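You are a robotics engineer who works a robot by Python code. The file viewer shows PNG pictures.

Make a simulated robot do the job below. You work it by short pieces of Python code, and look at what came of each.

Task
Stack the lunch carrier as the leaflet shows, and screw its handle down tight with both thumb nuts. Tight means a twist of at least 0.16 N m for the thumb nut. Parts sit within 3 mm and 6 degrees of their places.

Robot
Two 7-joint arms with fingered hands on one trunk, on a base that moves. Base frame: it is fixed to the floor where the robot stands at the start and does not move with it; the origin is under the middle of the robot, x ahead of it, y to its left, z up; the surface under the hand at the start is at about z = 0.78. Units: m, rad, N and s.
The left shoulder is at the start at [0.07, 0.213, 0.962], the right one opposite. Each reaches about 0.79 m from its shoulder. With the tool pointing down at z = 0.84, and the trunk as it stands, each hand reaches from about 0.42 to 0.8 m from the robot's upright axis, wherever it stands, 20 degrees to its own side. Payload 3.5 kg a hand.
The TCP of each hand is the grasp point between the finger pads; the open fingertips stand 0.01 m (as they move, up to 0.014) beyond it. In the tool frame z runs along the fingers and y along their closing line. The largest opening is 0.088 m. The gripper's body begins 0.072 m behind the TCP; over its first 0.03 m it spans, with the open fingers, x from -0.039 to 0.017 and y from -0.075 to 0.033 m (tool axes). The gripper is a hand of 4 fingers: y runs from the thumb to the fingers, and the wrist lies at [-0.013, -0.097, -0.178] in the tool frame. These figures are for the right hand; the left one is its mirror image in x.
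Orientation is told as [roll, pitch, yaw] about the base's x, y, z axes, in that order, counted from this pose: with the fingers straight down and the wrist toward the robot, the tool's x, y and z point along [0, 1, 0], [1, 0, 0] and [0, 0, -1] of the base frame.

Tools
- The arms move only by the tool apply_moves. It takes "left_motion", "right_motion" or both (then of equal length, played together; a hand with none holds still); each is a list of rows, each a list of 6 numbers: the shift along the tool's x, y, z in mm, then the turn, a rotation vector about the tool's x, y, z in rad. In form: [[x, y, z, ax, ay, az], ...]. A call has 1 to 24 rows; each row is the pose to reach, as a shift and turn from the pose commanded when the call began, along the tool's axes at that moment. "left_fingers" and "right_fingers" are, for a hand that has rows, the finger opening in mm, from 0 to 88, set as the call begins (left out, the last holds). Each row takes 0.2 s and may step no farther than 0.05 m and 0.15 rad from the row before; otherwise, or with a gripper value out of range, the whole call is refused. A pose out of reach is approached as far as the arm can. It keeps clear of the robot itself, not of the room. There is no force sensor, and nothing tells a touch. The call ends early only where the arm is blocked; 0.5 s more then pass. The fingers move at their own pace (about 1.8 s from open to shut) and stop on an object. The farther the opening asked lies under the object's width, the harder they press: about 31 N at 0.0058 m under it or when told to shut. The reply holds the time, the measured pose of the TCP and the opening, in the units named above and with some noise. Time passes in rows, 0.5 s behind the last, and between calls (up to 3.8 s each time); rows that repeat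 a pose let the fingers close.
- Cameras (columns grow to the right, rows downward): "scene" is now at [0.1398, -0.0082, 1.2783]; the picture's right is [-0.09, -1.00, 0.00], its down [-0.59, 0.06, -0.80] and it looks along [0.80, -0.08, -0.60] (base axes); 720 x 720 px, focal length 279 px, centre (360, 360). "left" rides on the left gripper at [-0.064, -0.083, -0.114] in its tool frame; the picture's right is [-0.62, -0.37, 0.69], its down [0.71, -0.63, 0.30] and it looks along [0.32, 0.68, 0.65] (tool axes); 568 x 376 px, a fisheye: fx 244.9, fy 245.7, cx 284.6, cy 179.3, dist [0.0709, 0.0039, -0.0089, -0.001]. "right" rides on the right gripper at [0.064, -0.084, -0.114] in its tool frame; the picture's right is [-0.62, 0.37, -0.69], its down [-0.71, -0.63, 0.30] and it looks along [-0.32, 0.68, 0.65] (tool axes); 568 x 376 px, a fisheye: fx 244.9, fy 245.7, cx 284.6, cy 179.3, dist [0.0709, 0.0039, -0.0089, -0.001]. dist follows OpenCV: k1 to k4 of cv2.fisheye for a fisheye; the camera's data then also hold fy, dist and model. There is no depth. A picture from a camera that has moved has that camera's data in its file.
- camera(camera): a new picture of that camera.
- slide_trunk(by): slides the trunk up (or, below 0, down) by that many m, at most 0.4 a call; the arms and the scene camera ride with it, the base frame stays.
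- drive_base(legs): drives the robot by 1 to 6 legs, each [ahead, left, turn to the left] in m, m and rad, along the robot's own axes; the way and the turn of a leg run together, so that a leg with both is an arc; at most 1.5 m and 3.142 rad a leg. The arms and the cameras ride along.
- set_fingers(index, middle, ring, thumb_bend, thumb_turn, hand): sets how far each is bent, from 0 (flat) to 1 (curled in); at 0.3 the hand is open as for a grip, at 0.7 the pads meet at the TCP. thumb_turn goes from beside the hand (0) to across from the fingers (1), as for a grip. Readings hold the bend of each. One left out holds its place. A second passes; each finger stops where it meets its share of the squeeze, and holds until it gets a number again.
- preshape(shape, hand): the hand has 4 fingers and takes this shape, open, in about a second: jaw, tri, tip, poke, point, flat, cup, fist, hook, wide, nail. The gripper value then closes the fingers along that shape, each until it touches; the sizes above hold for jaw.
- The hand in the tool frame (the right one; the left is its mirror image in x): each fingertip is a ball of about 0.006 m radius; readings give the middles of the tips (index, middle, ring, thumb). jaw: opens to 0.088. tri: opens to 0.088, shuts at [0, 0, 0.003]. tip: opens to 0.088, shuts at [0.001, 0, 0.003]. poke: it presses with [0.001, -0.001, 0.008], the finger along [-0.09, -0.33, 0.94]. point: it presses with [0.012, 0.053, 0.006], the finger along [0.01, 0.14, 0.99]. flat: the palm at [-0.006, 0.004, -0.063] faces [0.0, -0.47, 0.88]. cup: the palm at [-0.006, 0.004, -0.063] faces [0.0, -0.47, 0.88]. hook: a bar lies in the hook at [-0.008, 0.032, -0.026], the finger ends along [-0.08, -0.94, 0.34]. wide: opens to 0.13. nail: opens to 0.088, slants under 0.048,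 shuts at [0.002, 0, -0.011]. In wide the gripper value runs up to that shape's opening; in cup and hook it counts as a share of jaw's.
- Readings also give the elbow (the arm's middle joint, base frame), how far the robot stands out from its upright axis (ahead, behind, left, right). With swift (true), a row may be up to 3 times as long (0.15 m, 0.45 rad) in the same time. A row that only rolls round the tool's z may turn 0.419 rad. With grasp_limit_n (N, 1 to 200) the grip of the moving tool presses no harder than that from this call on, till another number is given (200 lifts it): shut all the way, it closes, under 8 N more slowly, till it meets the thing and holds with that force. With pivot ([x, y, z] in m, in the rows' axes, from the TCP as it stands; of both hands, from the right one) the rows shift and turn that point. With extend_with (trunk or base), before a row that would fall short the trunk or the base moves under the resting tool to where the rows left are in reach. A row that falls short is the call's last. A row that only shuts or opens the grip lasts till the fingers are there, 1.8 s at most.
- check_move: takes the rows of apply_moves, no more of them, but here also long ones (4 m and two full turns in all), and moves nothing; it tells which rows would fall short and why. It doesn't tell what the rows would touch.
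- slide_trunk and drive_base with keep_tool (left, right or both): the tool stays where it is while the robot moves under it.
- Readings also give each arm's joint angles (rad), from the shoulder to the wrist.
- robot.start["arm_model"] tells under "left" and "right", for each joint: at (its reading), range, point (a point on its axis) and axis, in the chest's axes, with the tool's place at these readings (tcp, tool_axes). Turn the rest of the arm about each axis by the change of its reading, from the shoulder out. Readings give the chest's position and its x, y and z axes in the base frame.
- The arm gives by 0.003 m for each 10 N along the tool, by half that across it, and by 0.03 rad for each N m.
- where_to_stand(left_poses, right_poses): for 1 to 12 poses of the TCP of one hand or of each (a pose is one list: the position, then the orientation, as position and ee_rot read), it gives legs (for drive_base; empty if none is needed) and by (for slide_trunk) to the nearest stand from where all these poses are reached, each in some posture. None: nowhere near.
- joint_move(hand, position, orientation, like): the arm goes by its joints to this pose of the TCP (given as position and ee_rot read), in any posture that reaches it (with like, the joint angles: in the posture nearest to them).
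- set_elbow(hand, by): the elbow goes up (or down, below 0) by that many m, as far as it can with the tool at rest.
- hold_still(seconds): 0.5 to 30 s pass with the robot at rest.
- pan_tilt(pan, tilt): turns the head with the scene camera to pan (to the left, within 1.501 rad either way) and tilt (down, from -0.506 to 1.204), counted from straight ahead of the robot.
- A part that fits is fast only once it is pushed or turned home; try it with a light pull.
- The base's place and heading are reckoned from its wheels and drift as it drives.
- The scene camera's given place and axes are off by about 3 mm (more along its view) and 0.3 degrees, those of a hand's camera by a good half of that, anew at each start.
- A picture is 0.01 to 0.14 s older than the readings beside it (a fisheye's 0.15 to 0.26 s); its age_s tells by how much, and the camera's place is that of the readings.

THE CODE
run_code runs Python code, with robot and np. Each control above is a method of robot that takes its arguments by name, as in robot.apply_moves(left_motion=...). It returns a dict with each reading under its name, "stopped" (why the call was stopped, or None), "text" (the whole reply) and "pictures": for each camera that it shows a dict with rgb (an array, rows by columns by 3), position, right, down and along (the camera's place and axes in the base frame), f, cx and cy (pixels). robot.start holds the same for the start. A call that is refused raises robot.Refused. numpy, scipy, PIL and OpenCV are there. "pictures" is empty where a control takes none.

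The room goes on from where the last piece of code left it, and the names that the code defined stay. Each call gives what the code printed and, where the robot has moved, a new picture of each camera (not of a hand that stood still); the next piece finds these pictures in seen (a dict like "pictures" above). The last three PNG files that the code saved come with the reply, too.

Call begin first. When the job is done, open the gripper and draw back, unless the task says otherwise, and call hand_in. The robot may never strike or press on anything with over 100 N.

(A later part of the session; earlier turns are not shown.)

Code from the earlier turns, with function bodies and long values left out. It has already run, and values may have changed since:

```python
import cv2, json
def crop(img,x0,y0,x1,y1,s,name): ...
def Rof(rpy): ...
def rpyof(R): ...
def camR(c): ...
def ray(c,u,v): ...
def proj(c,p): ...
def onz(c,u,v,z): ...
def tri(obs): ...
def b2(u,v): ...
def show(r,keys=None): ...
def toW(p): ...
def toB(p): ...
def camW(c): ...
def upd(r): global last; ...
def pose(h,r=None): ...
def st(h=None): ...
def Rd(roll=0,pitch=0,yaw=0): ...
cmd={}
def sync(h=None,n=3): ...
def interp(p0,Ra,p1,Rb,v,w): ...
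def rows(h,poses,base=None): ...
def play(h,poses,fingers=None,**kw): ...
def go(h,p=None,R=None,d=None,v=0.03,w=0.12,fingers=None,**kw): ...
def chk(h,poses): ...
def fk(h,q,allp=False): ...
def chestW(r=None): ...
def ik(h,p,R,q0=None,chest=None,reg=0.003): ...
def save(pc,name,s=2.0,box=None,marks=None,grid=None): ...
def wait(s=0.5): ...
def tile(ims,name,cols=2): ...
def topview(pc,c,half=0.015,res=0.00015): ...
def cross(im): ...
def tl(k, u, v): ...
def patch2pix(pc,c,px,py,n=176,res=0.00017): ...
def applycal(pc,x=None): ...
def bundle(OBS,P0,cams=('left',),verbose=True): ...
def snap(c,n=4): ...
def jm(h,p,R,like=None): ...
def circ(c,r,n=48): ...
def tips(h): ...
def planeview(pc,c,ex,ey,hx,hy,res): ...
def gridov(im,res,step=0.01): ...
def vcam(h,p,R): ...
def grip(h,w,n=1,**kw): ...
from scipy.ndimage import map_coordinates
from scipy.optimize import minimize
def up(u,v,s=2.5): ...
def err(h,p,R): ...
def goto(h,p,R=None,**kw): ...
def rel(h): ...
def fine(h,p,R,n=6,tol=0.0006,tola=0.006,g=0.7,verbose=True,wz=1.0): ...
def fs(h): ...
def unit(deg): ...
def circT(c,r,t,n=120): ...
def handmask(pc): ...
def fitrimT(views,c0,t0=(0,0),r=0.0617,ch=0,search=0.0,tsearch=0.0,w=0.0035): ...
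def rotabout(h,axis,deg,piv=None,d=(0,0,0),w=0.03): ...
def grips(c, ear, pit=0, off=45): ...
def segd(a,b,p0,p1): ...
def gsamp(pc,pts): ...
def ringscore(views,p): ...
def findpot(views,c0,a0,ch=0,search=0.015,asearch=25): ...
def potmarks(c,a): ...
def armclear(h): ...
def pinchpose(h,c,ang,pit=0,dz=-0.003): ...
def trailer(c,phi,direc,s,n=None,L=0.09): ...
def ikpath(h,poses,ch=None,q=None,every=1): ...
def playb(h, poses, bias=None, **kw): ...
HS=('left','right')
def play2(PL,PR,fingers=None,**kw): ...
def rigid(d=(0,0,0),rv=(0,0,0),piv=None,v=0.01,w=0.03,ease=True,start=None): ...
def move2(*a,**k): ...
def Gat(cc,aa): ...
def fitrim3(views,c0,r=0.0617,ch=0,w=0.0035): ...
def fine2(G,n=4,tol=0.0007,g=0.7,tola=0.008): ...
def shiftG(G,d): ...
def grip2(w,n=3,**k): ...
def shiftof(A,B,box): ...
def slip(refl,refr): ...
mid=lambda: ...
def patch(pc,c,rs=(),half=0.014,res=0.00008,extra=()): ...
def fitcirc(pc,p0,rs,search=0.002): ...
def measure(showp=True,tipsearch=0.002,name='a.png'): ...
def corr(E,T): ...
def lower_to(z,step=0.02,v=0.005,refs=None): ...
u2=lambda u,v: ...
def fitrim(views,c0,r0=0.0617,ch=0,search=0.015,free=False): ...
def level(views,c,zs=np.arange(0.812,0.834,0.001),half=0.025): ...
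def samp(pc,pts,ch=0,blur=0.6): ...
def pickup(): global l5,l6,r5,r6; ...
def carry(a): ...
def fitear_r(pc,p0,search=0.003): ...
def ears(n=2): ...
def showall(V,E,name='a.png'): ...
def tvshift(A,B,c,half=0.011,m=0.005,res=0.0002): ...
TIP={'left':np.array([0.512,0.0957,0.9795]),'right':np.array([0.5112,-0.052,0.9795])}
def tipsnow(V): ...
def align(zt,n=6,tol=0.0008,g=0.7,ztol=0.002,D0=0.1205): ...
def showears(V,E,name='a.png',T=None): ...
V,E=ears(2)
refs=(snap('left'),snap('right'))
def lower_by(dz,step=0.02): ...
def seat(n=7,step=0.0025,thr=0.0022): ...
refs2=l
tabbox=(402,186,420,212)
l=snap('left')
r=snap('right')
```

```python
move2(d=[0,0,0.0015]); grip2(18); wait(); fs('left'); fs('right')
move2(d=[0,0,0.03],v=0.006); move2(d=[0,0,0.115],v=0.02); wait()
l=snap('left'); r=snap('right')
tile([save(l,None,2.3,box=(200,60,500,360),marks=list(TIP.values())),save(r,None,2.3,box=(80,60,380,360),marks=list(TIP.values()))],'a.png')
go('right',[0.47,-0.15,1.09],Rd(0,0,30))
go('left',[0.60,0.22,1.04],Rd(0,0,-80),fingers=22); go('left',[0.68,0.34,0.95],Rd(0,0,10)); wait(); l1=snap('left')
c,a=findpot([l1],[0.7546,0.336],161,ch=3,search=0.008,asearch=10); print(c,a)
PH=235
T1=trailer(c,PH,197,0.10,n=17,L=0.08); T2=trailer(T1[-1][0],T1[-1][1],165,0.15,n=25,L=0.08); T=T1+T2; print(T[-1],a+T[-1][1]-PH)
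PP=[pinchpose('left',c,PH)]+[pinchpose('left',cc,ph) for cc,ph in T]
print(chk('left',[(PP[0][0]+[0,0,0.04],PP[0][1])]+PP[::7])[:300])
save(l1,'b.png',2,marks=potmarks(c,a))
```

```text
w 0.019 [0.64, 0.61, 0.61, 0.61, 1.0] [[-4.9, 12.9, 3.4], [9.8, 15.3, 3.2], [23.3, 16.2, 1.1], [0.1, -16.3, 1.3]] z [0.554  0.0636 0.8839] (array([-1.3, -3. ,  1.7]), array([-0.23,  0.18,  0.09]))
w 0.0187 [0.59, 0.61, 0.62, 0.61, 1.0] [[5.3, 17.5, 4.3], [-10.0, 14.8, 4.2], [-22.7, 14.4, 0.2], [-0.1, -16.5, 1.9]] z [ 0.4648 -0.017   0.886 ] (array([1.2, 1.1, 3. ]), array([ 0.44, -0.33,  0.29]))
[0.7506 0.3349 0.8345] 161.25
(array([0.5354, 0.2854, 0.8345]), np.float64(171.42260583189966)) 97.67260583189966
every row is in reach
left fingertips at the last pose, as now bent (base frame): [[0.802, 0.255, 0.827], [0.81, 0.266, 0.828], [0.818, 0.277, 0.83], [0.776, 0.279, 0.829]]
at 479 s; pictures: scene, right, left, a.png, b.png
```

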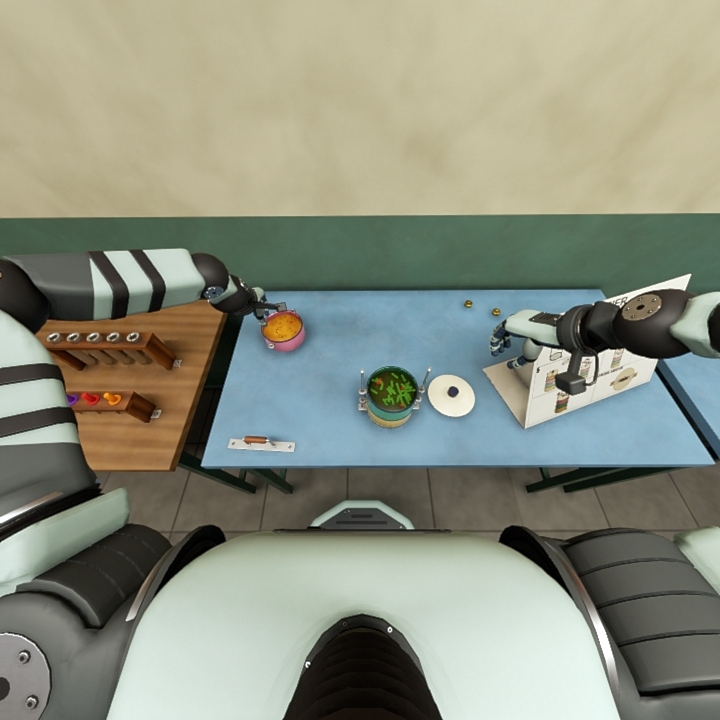

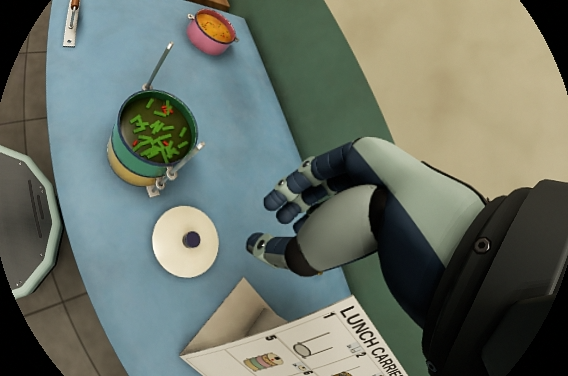

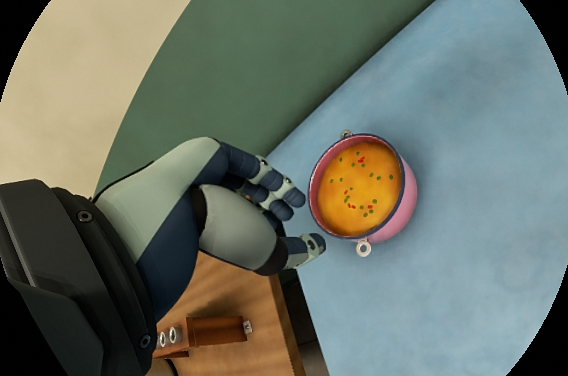

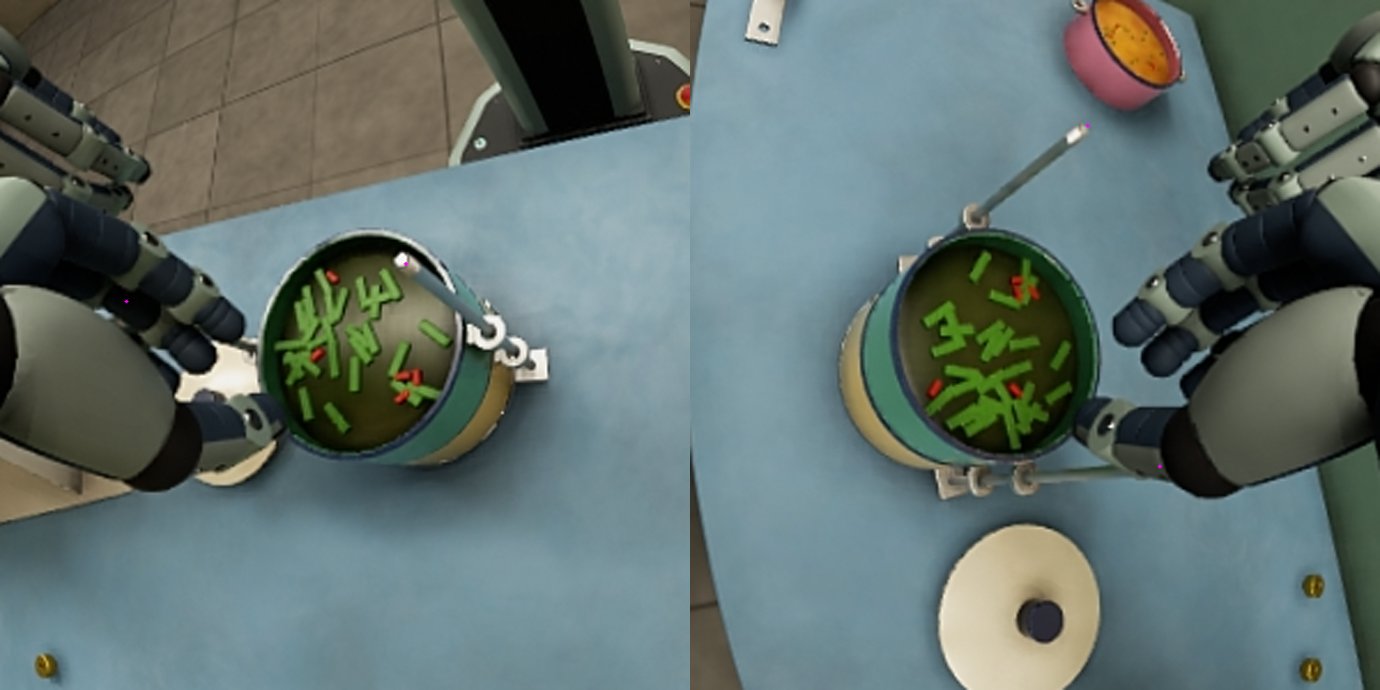

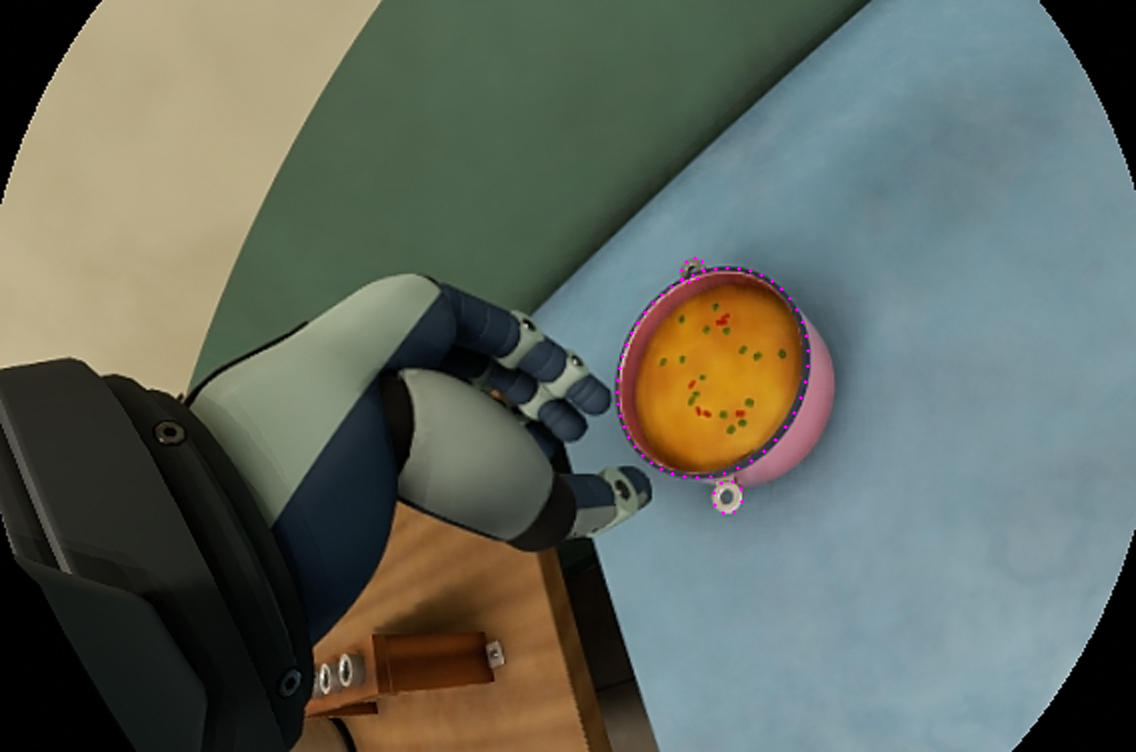

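```python
p,R=pinchpose('left',c,PH)
go('left',p+[0,0,0.08],R); go('left',p+[0,0,0.03],R,v=0.015); wait(); l2=snap('left'); st('left'); print(armclear('left'))
c2,a2=findpot([l2],c,a,ch=3,search=0.008,asearch=10); print(c2,a2,level([l1,l2],c2))
save(l2,'b.png',2,marks=potmarks(c2,a2))
```

```text
left [0.7168 0.2824 0.8616] rpy deg [-0.17  0.29 55.12] w 0.0217 q [1.611, -0.026, 0.777, 0.792, 1.183, 0.051, 0.314]
t 482.6 stopped None chest [0.0882 0.0925 1.2028]
0.188
[0.751  0.3344 0.8345] 162.25 (np.float64(0.8220000000000001), np.float64(0.27330002361389083))
at 483 s; pictures: scene, left, b.png
```

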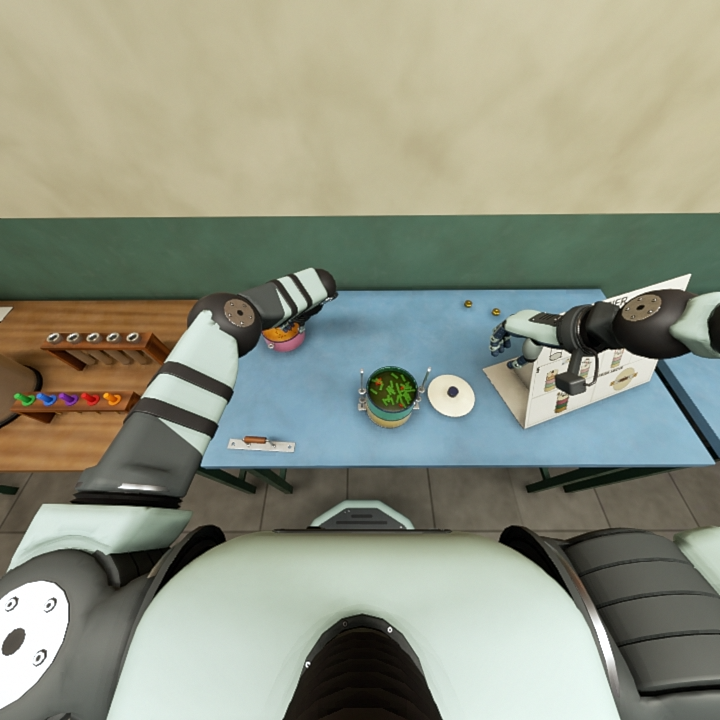

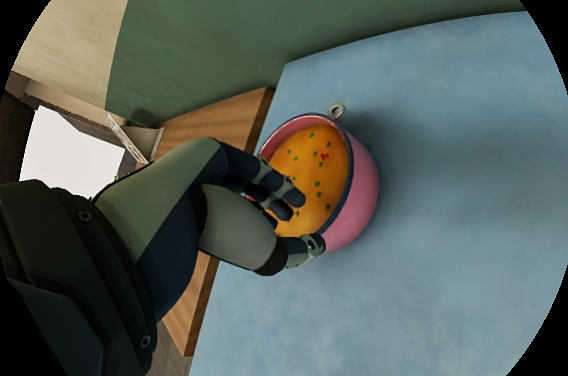

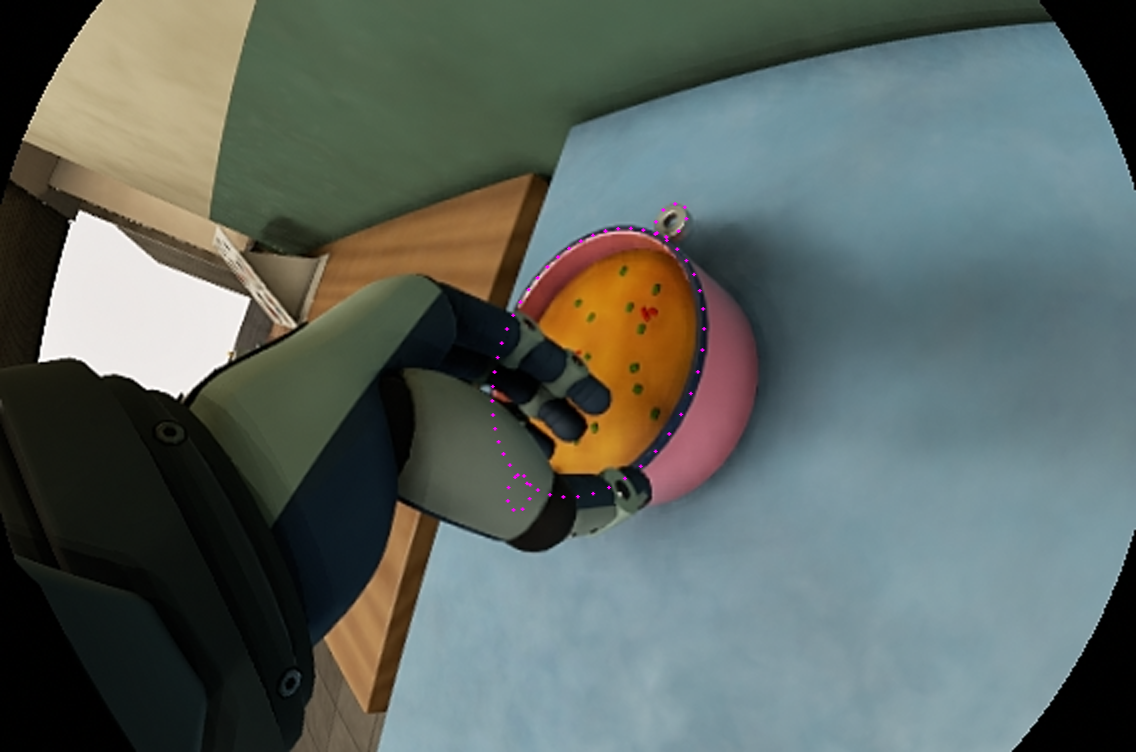

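```python
c,a=c2,161.7; p,R=pinchpose('left',c,PH)
go('left',p+[0,0,0.001],R,v=0.005); fine('left',p,R,n=2,tol=0.0015)
grip('left',0,3); wait(); fs('left')
T1=trailer(c,PH,197,0.10,n=20,L=0.08); T2=trailer(T1[-1][0],T1[-1][1],165,0.148,n=24,L=0.08)
b=cmd['left'][0]-p; b[2]+=0.001
playb('left',[pinchpose('left',cc,ph) for cc,ph in T1],b); print(armclear('left'))
playb('left',[pinchpose('left',cc,ph) for cc,ph in T2],b); wait(); fs('left'); st('left')
l4=snap('left'); c,a=findpot([l4],T2[-1][0],a+T2[-1][1]-PH,ch=3); print(c,a)
save(l4,'a.png',2,marks=potmarks(c,a))
```

```text
fine left 1 err mm [ 0.41  0.04 -0.5 ] deg [ 0.12  0.47 -0.23] bias mm [0.6 0.8 0.9]
w 0.0001 [0.7, 0.71, 0.7, 0.69, 1.0] [[-4.9, 3.5, 3.6], [11.6, 3.3, 2.2], [22.1, 7.0, -1.9], [-0.9, -4.7, 1.4]] z [0.719  0.2826 0.8315] (array([-0. , -1. , -0.9]), array([ 0.02, -0.24,  0.01]))
0.128
w 0.0001 [0.7, 0.71, 0.7, 0.69, 1.0] [[-5.5, 3.2, 2.8], [7.6, 3.9, 2.4], [22.4, 6.9, -1.0], [-0.2, -5.6, 2.1]] z [0.4758 0.2907 0.8335] (array([-1.8, -0.7,  0.1]), array([ 0.08, -0.24,  0.16]))
left [0.4758 0.2907 0.8335] rpy deg [ 0.11 -0.23 -8.25] w 0.0001 q [1.922, 0.682, 0.38, 2.306, 0.195, 0.899, -0.702]
t 499.5 stopped None chest [0.0877 0.0935 1.1955]
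[0.5343 0.2887 0.8345] 101.54102016707839
at 500 s; pictures: scene, left, a.png
```

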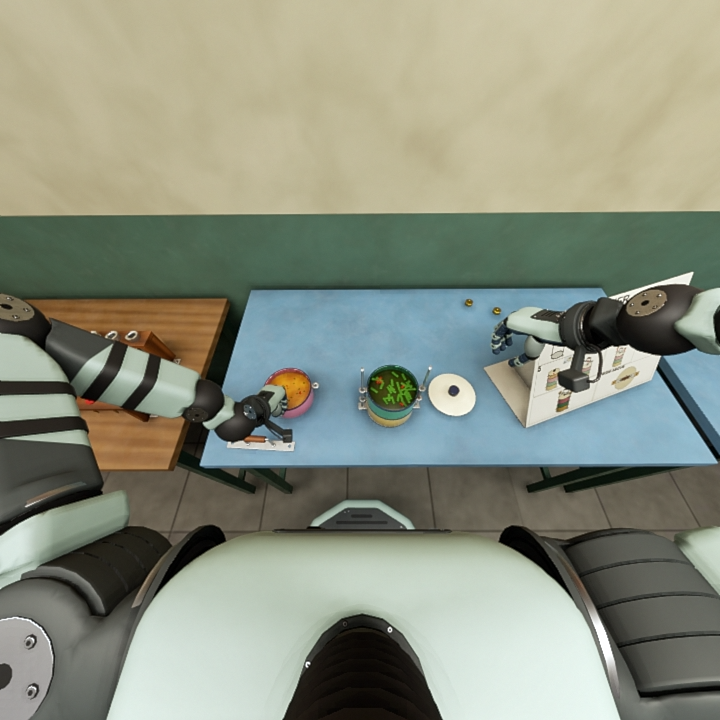

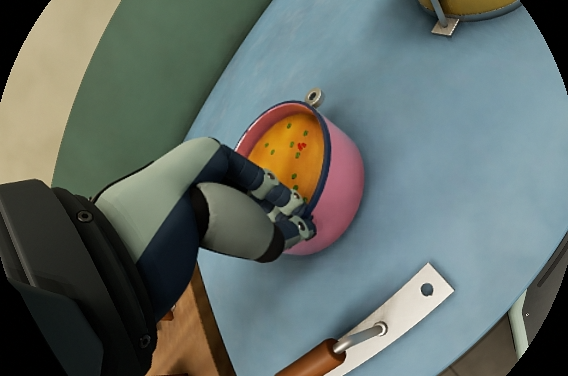

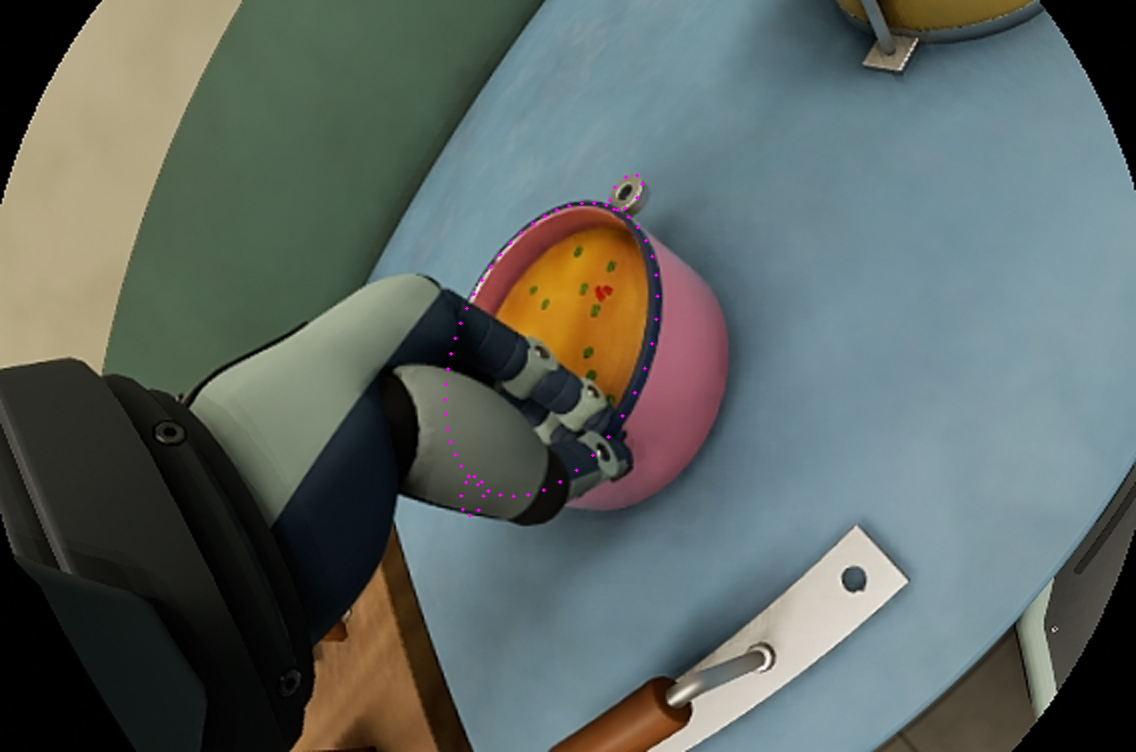

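```python
OFF=48
grip('left',22,3); wait(); go('left',d=[0,0,0.045],v=0.01)
go('left',[0.56,0.32,0.90],Rd(0,0,-125)); wait()
go('right',[0.47,0.0,1.10],Rd(0,0,40),fingers=22); go('right',[0.44,0.16,1.03],Rd(0,0,45)); wait(); st(); print(armclear('right'))
l4=snap('left'); r4=snap('right')
cl,al=findpot([l4],c,a,ch=3); cr,ar=findpot([r4],c,a,ch=3); print(cl,al,cr,ar)
c=(cl+cr)/2; a=(al+ar)/2; c[2]=0.8337; G=Gat(c,a)
go('left',G['left'][0]+[0,0,0.05],G['left'][1],v=0.02)
go('right',[0.485,0.225,1.0],G['right'][1],v=0.02)
go('right',G['right'][0]+[0,0,0.05],G['right'][1],v=0.02); print(armclear('right')); wait(); st()
l4=snap('left'); r4=snap('right')
cl,al=findpot([l4],c,a,ch=3,search=0.005); cr,ar=findpot([r4],c,a,ch=3,search=0.005); print(cl,al,cr,ar)
tile([save(l4,None,4.3,box=(250,110,410,280),marks=potmarks(cl,al)),save(r4,None,4.3,box=(165,105,325,285),marks=potmarks(cr,ar))],'a.png')
```

```text
left [0.5597 0.32   0.8995] rpy deg [   0.06   -0.23 -124.96] w 0.0205 q [1.998, 0.422, 0.223, 1.381, -0.117, -1.101, -2.29]
right [0.4379 0.1619 1.0299] rpy deg [-0.17  0.29 44.81] w 0.0225 q [2.292, 0.138, 1.223, 2.253, 0.798, 0.22, -0.216]
t 513.1 stopped None chest [0.0875 0.0949 1.1965]
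0.216
[0.5363 0.2881 0.8345] 100.29102016707839 [0.5333 0.2847 0.8345] 99.54102016707839
0.106
left [0.5689 0.3374 0.879 ] rpy deg [   0.4    -0.17 -128.06] w 0.0205 q [1.911, 0.407, 0.206, 1.257, -0.154, -1.162, -2.346]
right [0.4973 0.2423 0.8808] rpy deg [ 0.    0.06 51.97] w 0.0225 q [1.854, -0.145, 0.953, 1.737, 0.497, 0.351, -0.66]
t 518.1 stopped None chest [0.0889 0.0955 1.1962]
[0.536  0.2889 0.8345] 100.41602016707839 [0.5339 0.2867 0.8345] 99.91602016707839
at 518 s; pictures: scene, right, left, a.png
```

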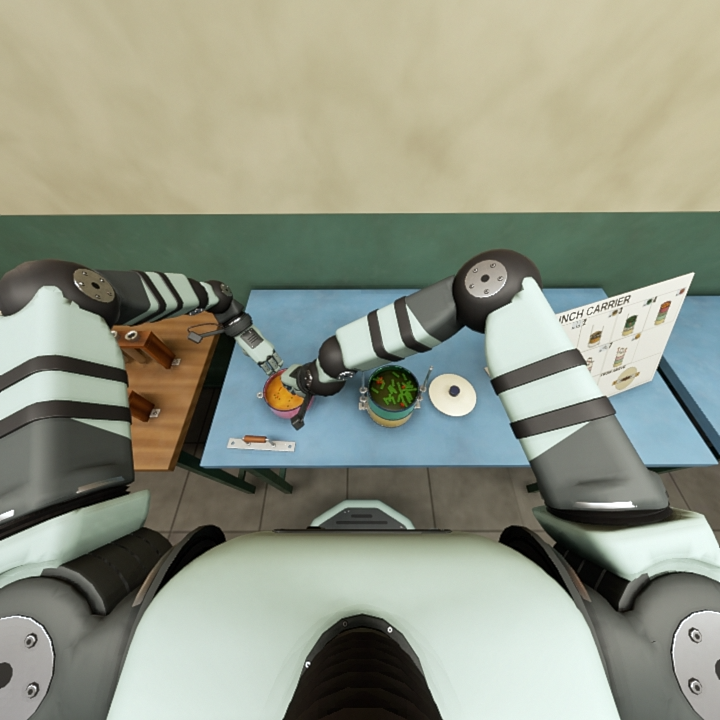

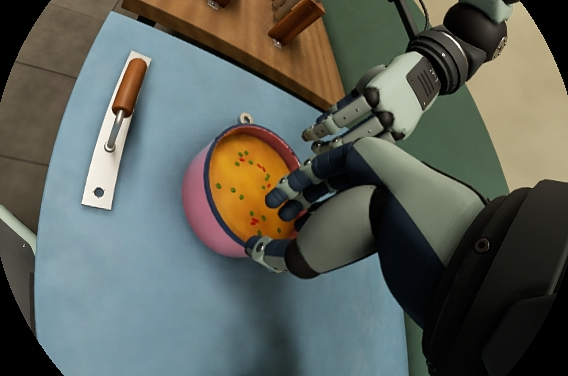

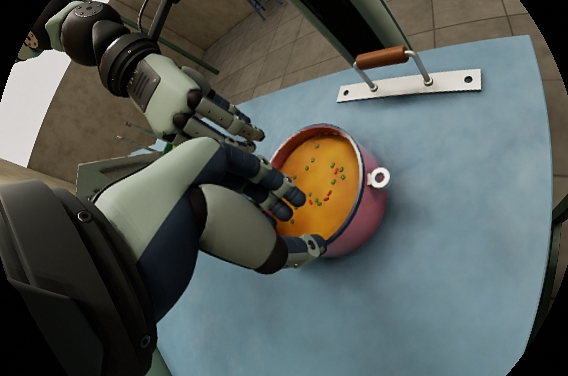

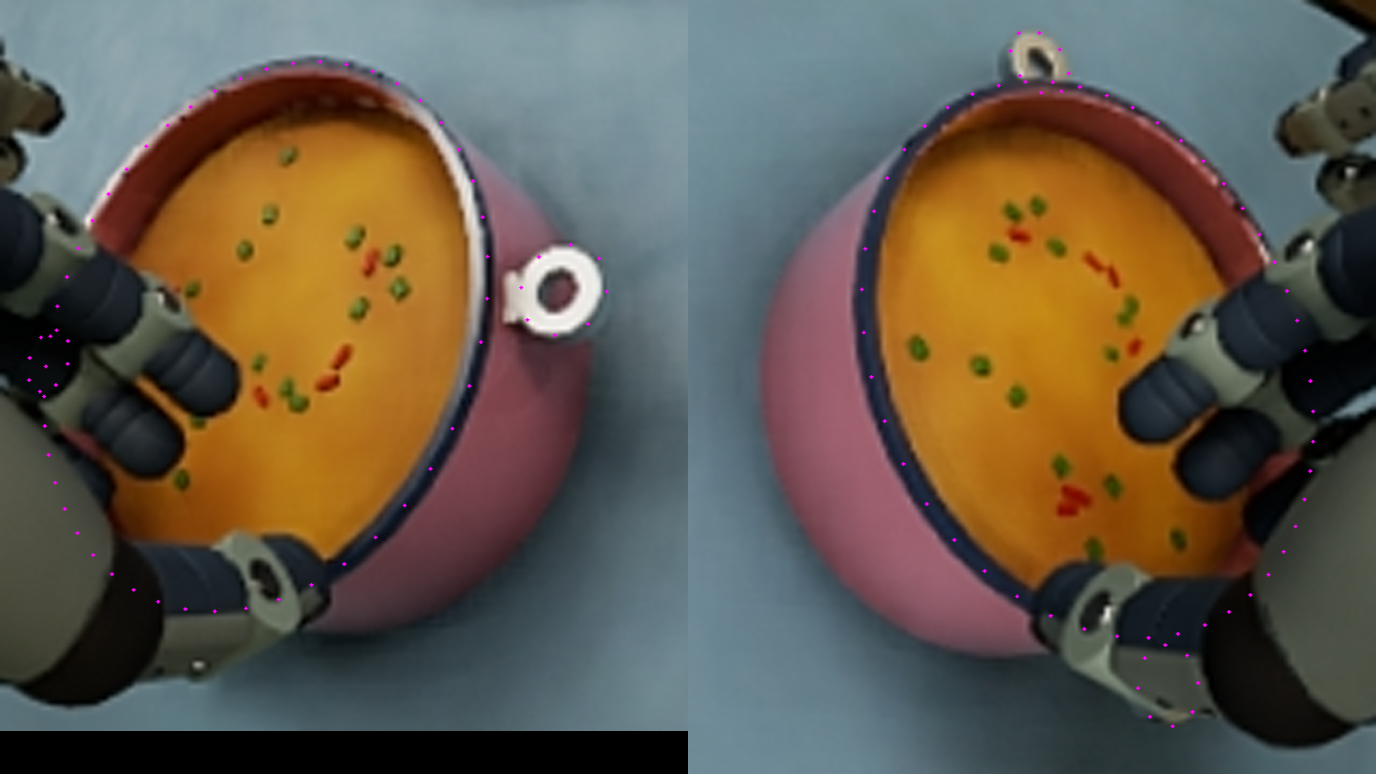

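```python
OFF=50; c=np.array([0.5352,0.2877,0.8337]); a=100.1; G=Gat(c,a)
play2(*[[(G[h][0]+[0,0,z],G[h][1]) for z in (0.04,0.03,0.022)] for h in HS]); fine2(shiftG(G,[0,0,0.022]),n=2)
move2(d=[0,0,-0.0215],v=0.005); fine2(G,n=2,g=0.5); print(armclear('right'))
pickup()
```

```text
fine2 1 [('left', array([-0.2,  0.7,  0.9]), array([ 0.1,  0. , -0.3])), ('right', array([0.2, 0.1, 1. ]), array([ 0.2,  0.1, -0.2]))]
fine2 1 [('left', array([-0.4,  0.1, -1. ]), array([ 0.1,  0. , -0.3])), ('right', array([-0.2, -0.9, -0.7]), array([ 0. , -0.1,  0.2]))]
0.1
w 0.0 [0.7, 0.71, 0.69, 0.7, 1.0] [[-4.7, 5.0, 2.6], [9.2, 3.9, 3.1], [22.7, 8.0, -0.5], [-0.2, -5.2, 2.1]] z [0.5719 0.337  0.8318] (array([-1. , -0.6,  1. ]), array([-0.38,  0.1 ,  0.1 ]))
w 0.0012 [0.71, 0.71, 0.69, 0.7, 1.0] [[5.1, 4.1, 1.3], [-6.1, 4.0, 1.8], [-23.2, 6.6, 0.7], [-0.6, -5.0, 2.0]] z [0.4948 0.2435 0.8302] (array([0.3, 1.9, 0.7]), array([ 0.21, -0.06,  0.08]))
w 0.0 [0.7, 0.71, 0.68, 0.7, 1.0] [[-4.7, 5.0, 2.6], [9.2, 3.9, 3.1], [22.7, 8.0, -0.5], [-0.2, -5.2, 2.1]] z [0.5723 0.3372 0.8517] (array([-0.7, -0.5, -2.1]), array([-0.33,  0.07,  0.1 ]))
w 0.0001 [0.71, 0.71, 0.7, 0.7, 1.0] [[5.5, 3.7, 2.9], [-9.9, 4.9, 2.8], [-23.2, 6.8, -0.3], [-0.6, -5.0, 2.0]] z [0.4953 0.2444 0.8514] (array([ 0.8,  2.7, -1.1]), array([-0.04, -0.  ,  0.25]))
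slip L ([0.0, 0.25], 0.98) R ([0.25, -0.25], 0.98) dist 0.1206 dz 0.0003 clear 0.304 0.102 t 529.7
at 530 s; pictures: scene, right, left, a.png
```

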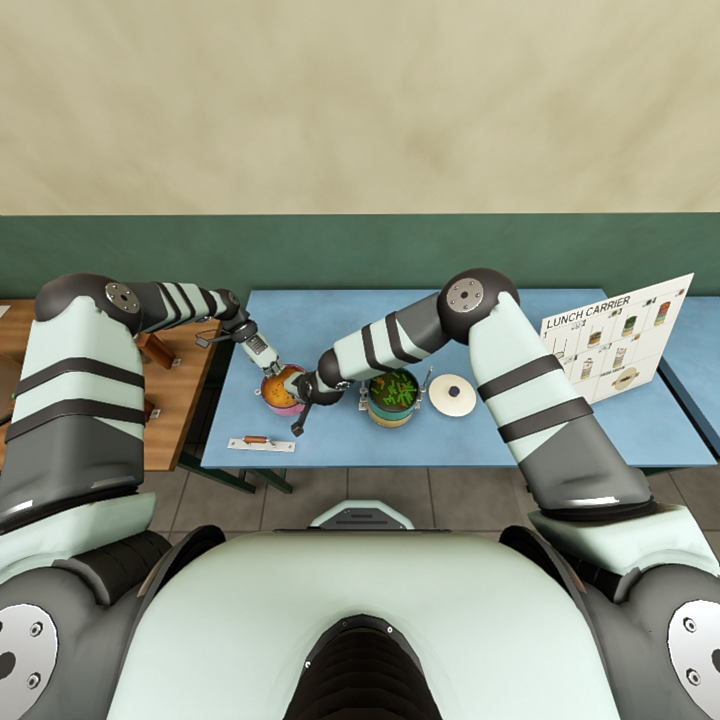

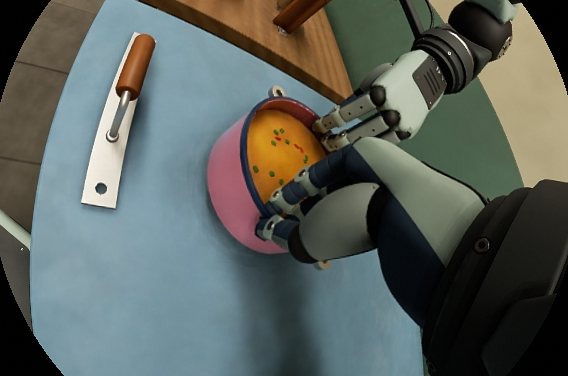

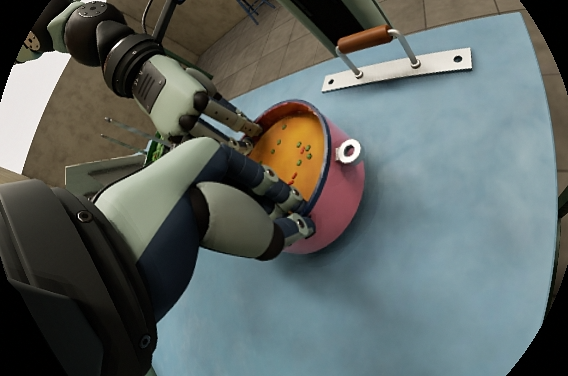

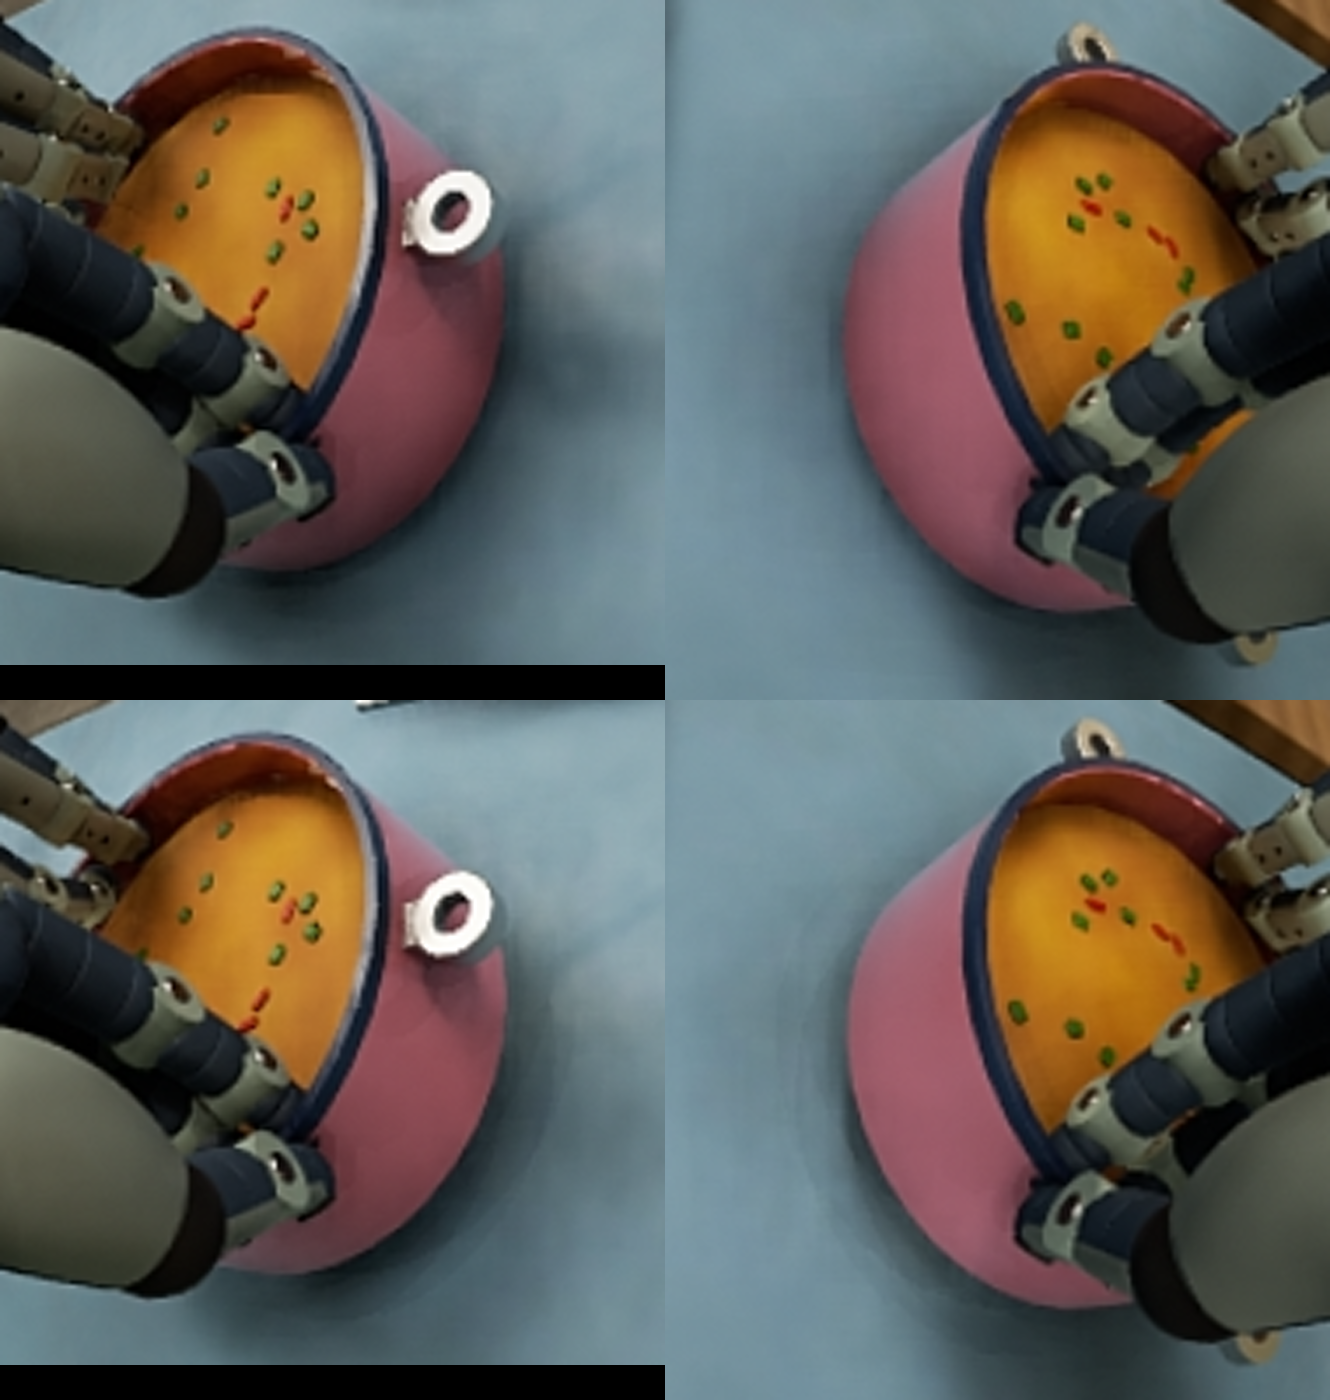

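```python
EDGE=262.0
def fitear_r(pc,p0,search=0.003):
    I=cv2.GaussianBlur(pc['rgb'].astype(np.float32),(0,0),0.5); Fm=I[...,0]-0.5*I[...,2]
    def m(p,rs):
        uv=proj(pc,np.vstack([circ(p,r,80) for r in rs])); w=np.clip(uv[:,1]-(EDGE-(uv[:,0]-321)*0.15),0,1)
        return (map_coordinates(Fm,[uv[:,1],uv[:,0]],order=1)*w).sum(),w.sum()
    def f(x):
        p=np.r_[x,p0[2]]; a,wa=m(p,[0.0050,0.0064,0.0078]); b,wb=m(p,[0.0094,0.0034])
        return -(a/max(wa,1e-6)-b/max(wb,1e-6))
    g=np.arange(-search,search+1e-9,0.0005)
    x0=min((np.array(p0[:2])+[a,b] for a in g for b in g),key=f)
    s=minimize(f,x0,method='Nelder-Mead',options=dict(initial_simplex=np.vstack([x0,x0+0.0003*np.eye(2)]),xatol=1e-5,fatol=1e-3))
    return np.r_[s.x,p0[2]]
carry(a)
EPX={'left':(348.5,150.5),'right':(323,258)}
V,E=ears(6); print(E,EPX,corr(E,TIP)); showall(V,E)
```

```text
slip L ([-0.25, 0.25], 0.98) R ([0.25, 0.5], 0.99) dist 0.1222 dz 0.0021 clear 0.324 0.149 t 532.7
slip L ([-0.75, 0.0], 0.98) R ([-0.25, -0.25], 0.99) dist 0.1214 dz 0.0015 clear 0.368 0.229 t 535.7
every row is in reach
left fingertips at the last pose, as now bent (base frame): [[0.758, 0.031, 0.969], [0.763, 0.018, 0.969], [0.762, 0.003, 0.973]
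slip L ([-1.0, -1.0], 0.98) R ([0.0, -0.5], 0.99) dist 0.1219 dz 0.0025 clear 0.272 0.219 t 539.9
slip L ([-0.25, -0.5], 0.96) R ([-0.25, 0.0], 0.98) dist 0.1196 dz 0.0006 clear 0.231 0.225 t 544.7
left [0.555  0.0597 1.0514] rpy deg [  -0.11   -0.11 -140.43] w 0.0 q [2.122, -0.012, 0.668, 1.192, -0.152, -1.318, -1.829]
right [ 0.4632 -0.017   1.0508] rpy deg [ 0.17  0.   39.65] w 0.0 q [2.424, 0.848, 1.021, 2.489, 0.82, 0.091, -0.63]
t 544.7 stopped None chest [0.088  0.0923 1.1963]
{'left': array([0.5124, 0.0925, 1.0452]), 'right': array([ 0.5078, -0.0534,  1.0462])} {'left': (np.float64(347.9926649837801), np.float64(149.8789785660384)), 'right': (np.float64(322.2216672835129), np.float64(258.00789460045))} (array([0.0015, 0.0023, 0.    ]), np.float64(1.5013302609687822))
at 545 s; pictures: scene, right, left, a.png
```

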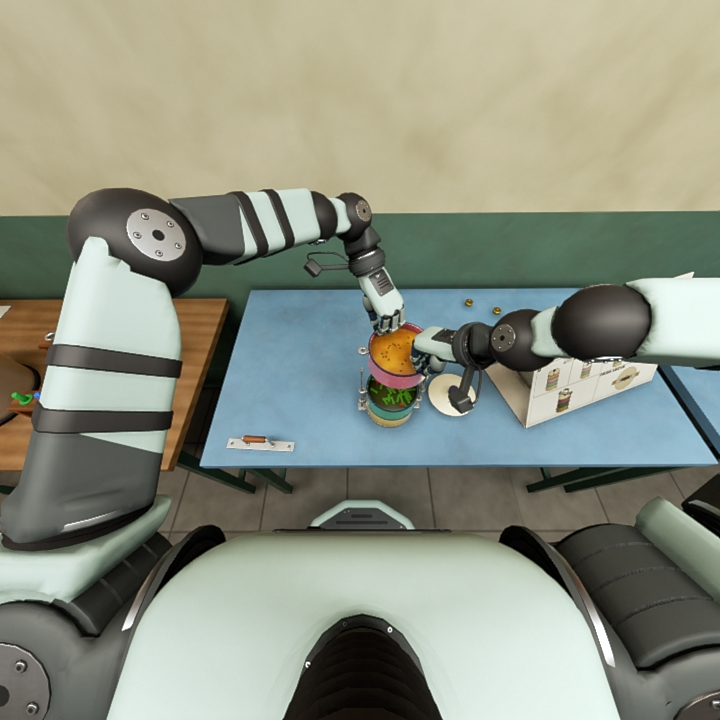

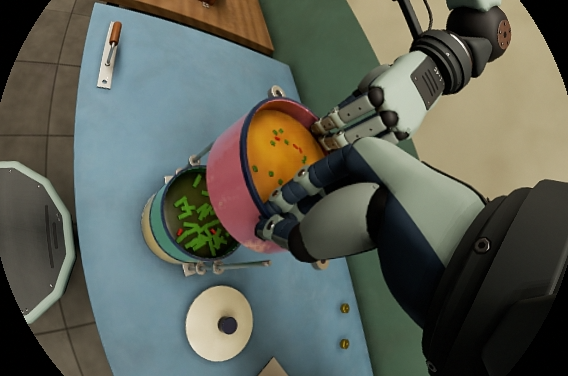

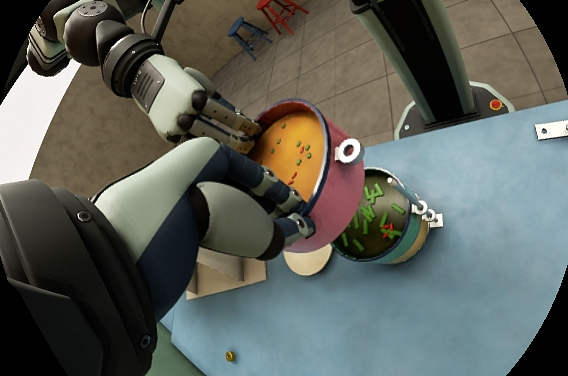

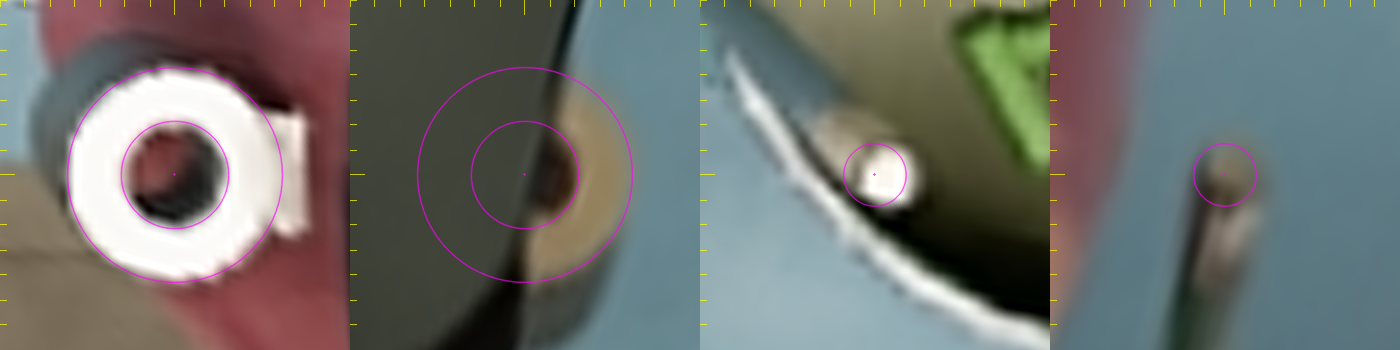

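```python
TIP['left']+=[-0.0002,-0.001,0]; TIP['right']+=[0.0003,-0.0005,0]
d,th=corr(E,TIP); move2(d=d*0.8+[0,0,-0.004],rv=[0,0,th*0.6],v=0.003); move2(d=[0,0,-0.035],v=0.008); wait()
V,E=ears(6); print(E,corr(E,TIP)); showall(V,E); showears(V,E,'b.png')
```

```text
{'left': array([0.5115, 0.0934, 1.0066]), 'right': array([ 0.5113, -0.0536,  1.0062])} (array([0.0002, 0.0012, 0.    ]), np.float64(-0.06656268526046945))
at 548 s; pictures: scene, right, left, a.png, b.png
```

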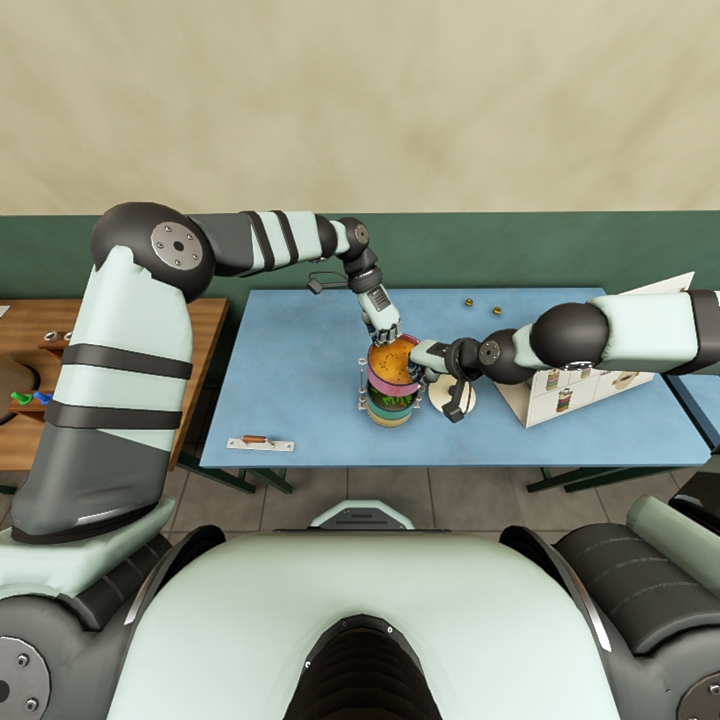

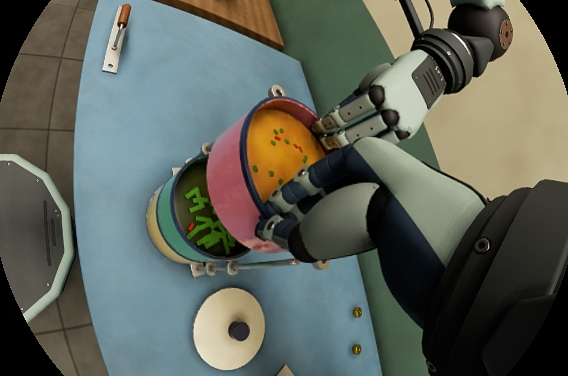

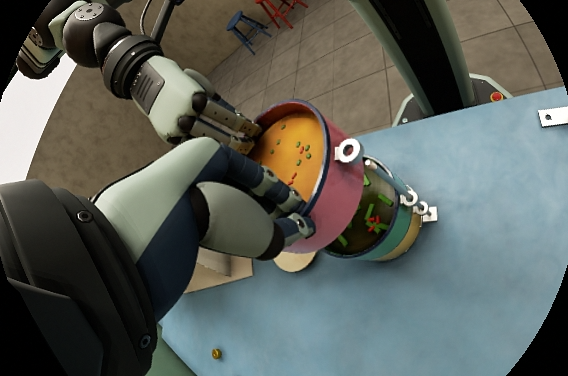

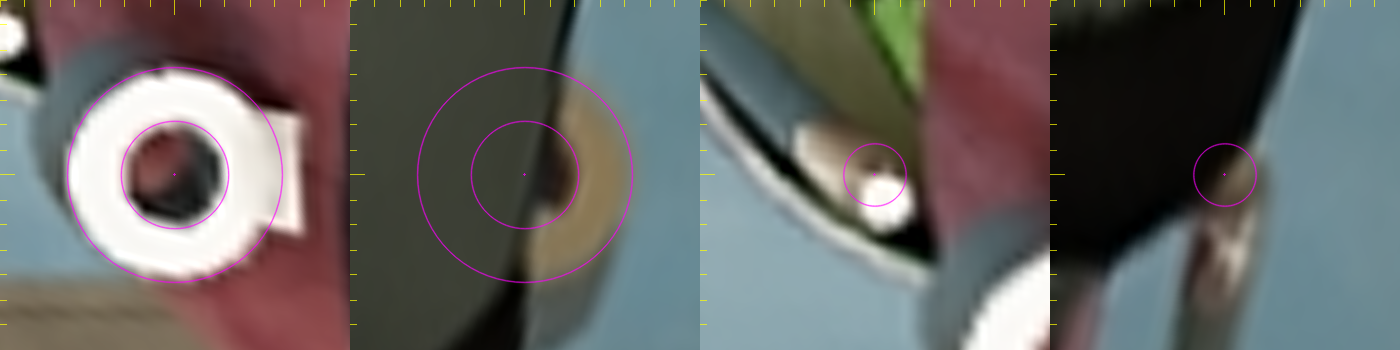

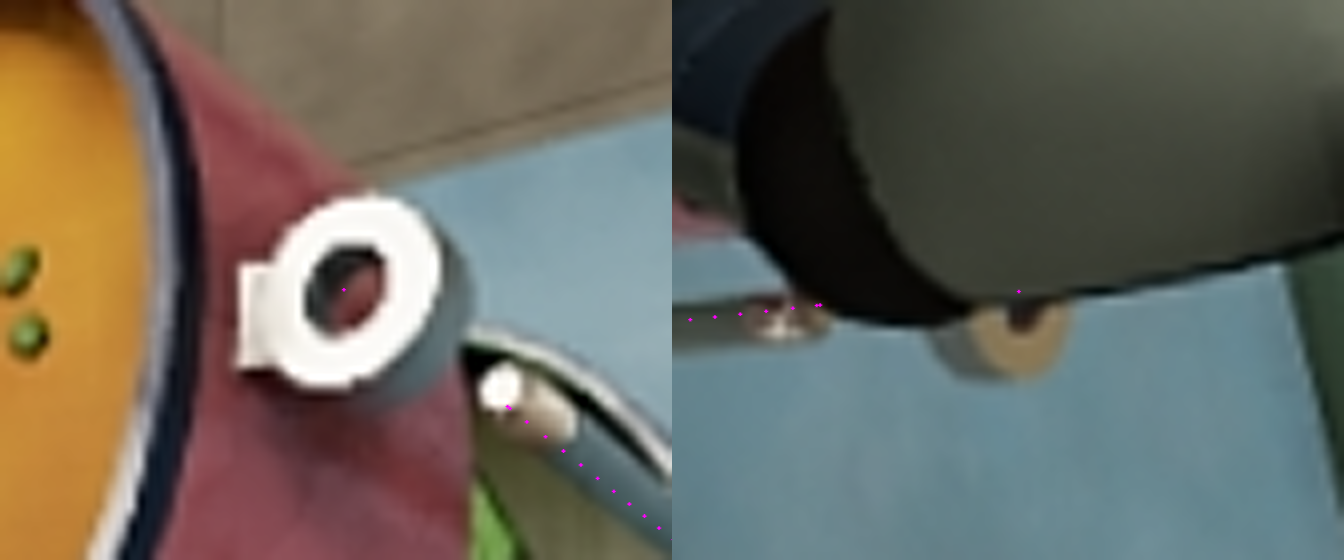

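```python
TIP['left']+=[-0.0023,-0.0009,0]; TIP['right']+=[0,-0.0009,0]
REF=dict(V); ZREF=0.8785
V,E,T=align(0.9875); showears(V,E,T=T)
```

```text
0 L [-2.   0.3] R [0.2 0.3] dz [-19.1, -18.7] D 0.1208 (array([-0., -0.]), 1.0) (array([-0., -0.]), 1.0)
1 L [-0.8  0.3] R [-1.5  0.3] dz [-2.2, -1.9] D 0.1202 (array([ 1.8, -1. ]), 0.96) (array([-0.2,  1. ]), 0.89)
2 L [-1.3 -0.1] R [-0.7 -0.1] dz [-1.8, -1.2] D 0.1209 (array([1.4, 0.6]), 0.96) (array([-2. ,  1.6]), 0.91)
3 L [-0.9 -0. ] R [-1. -0.] dz [-1.0, 0.1] D 0.1185 (array([0.6, 0.6]), 0.97) (array([-0.2,  0.8]), 0.93)
4 L [0.4 0. ] R [0.2 0. ] dz [-0.7, 1.4] D 0.1208 (array([ 0.2, -0.6]), 0.95) (array([1. , 0.8]), 0.9)
at 551 s; pictures: scene, right, left, a.png
```

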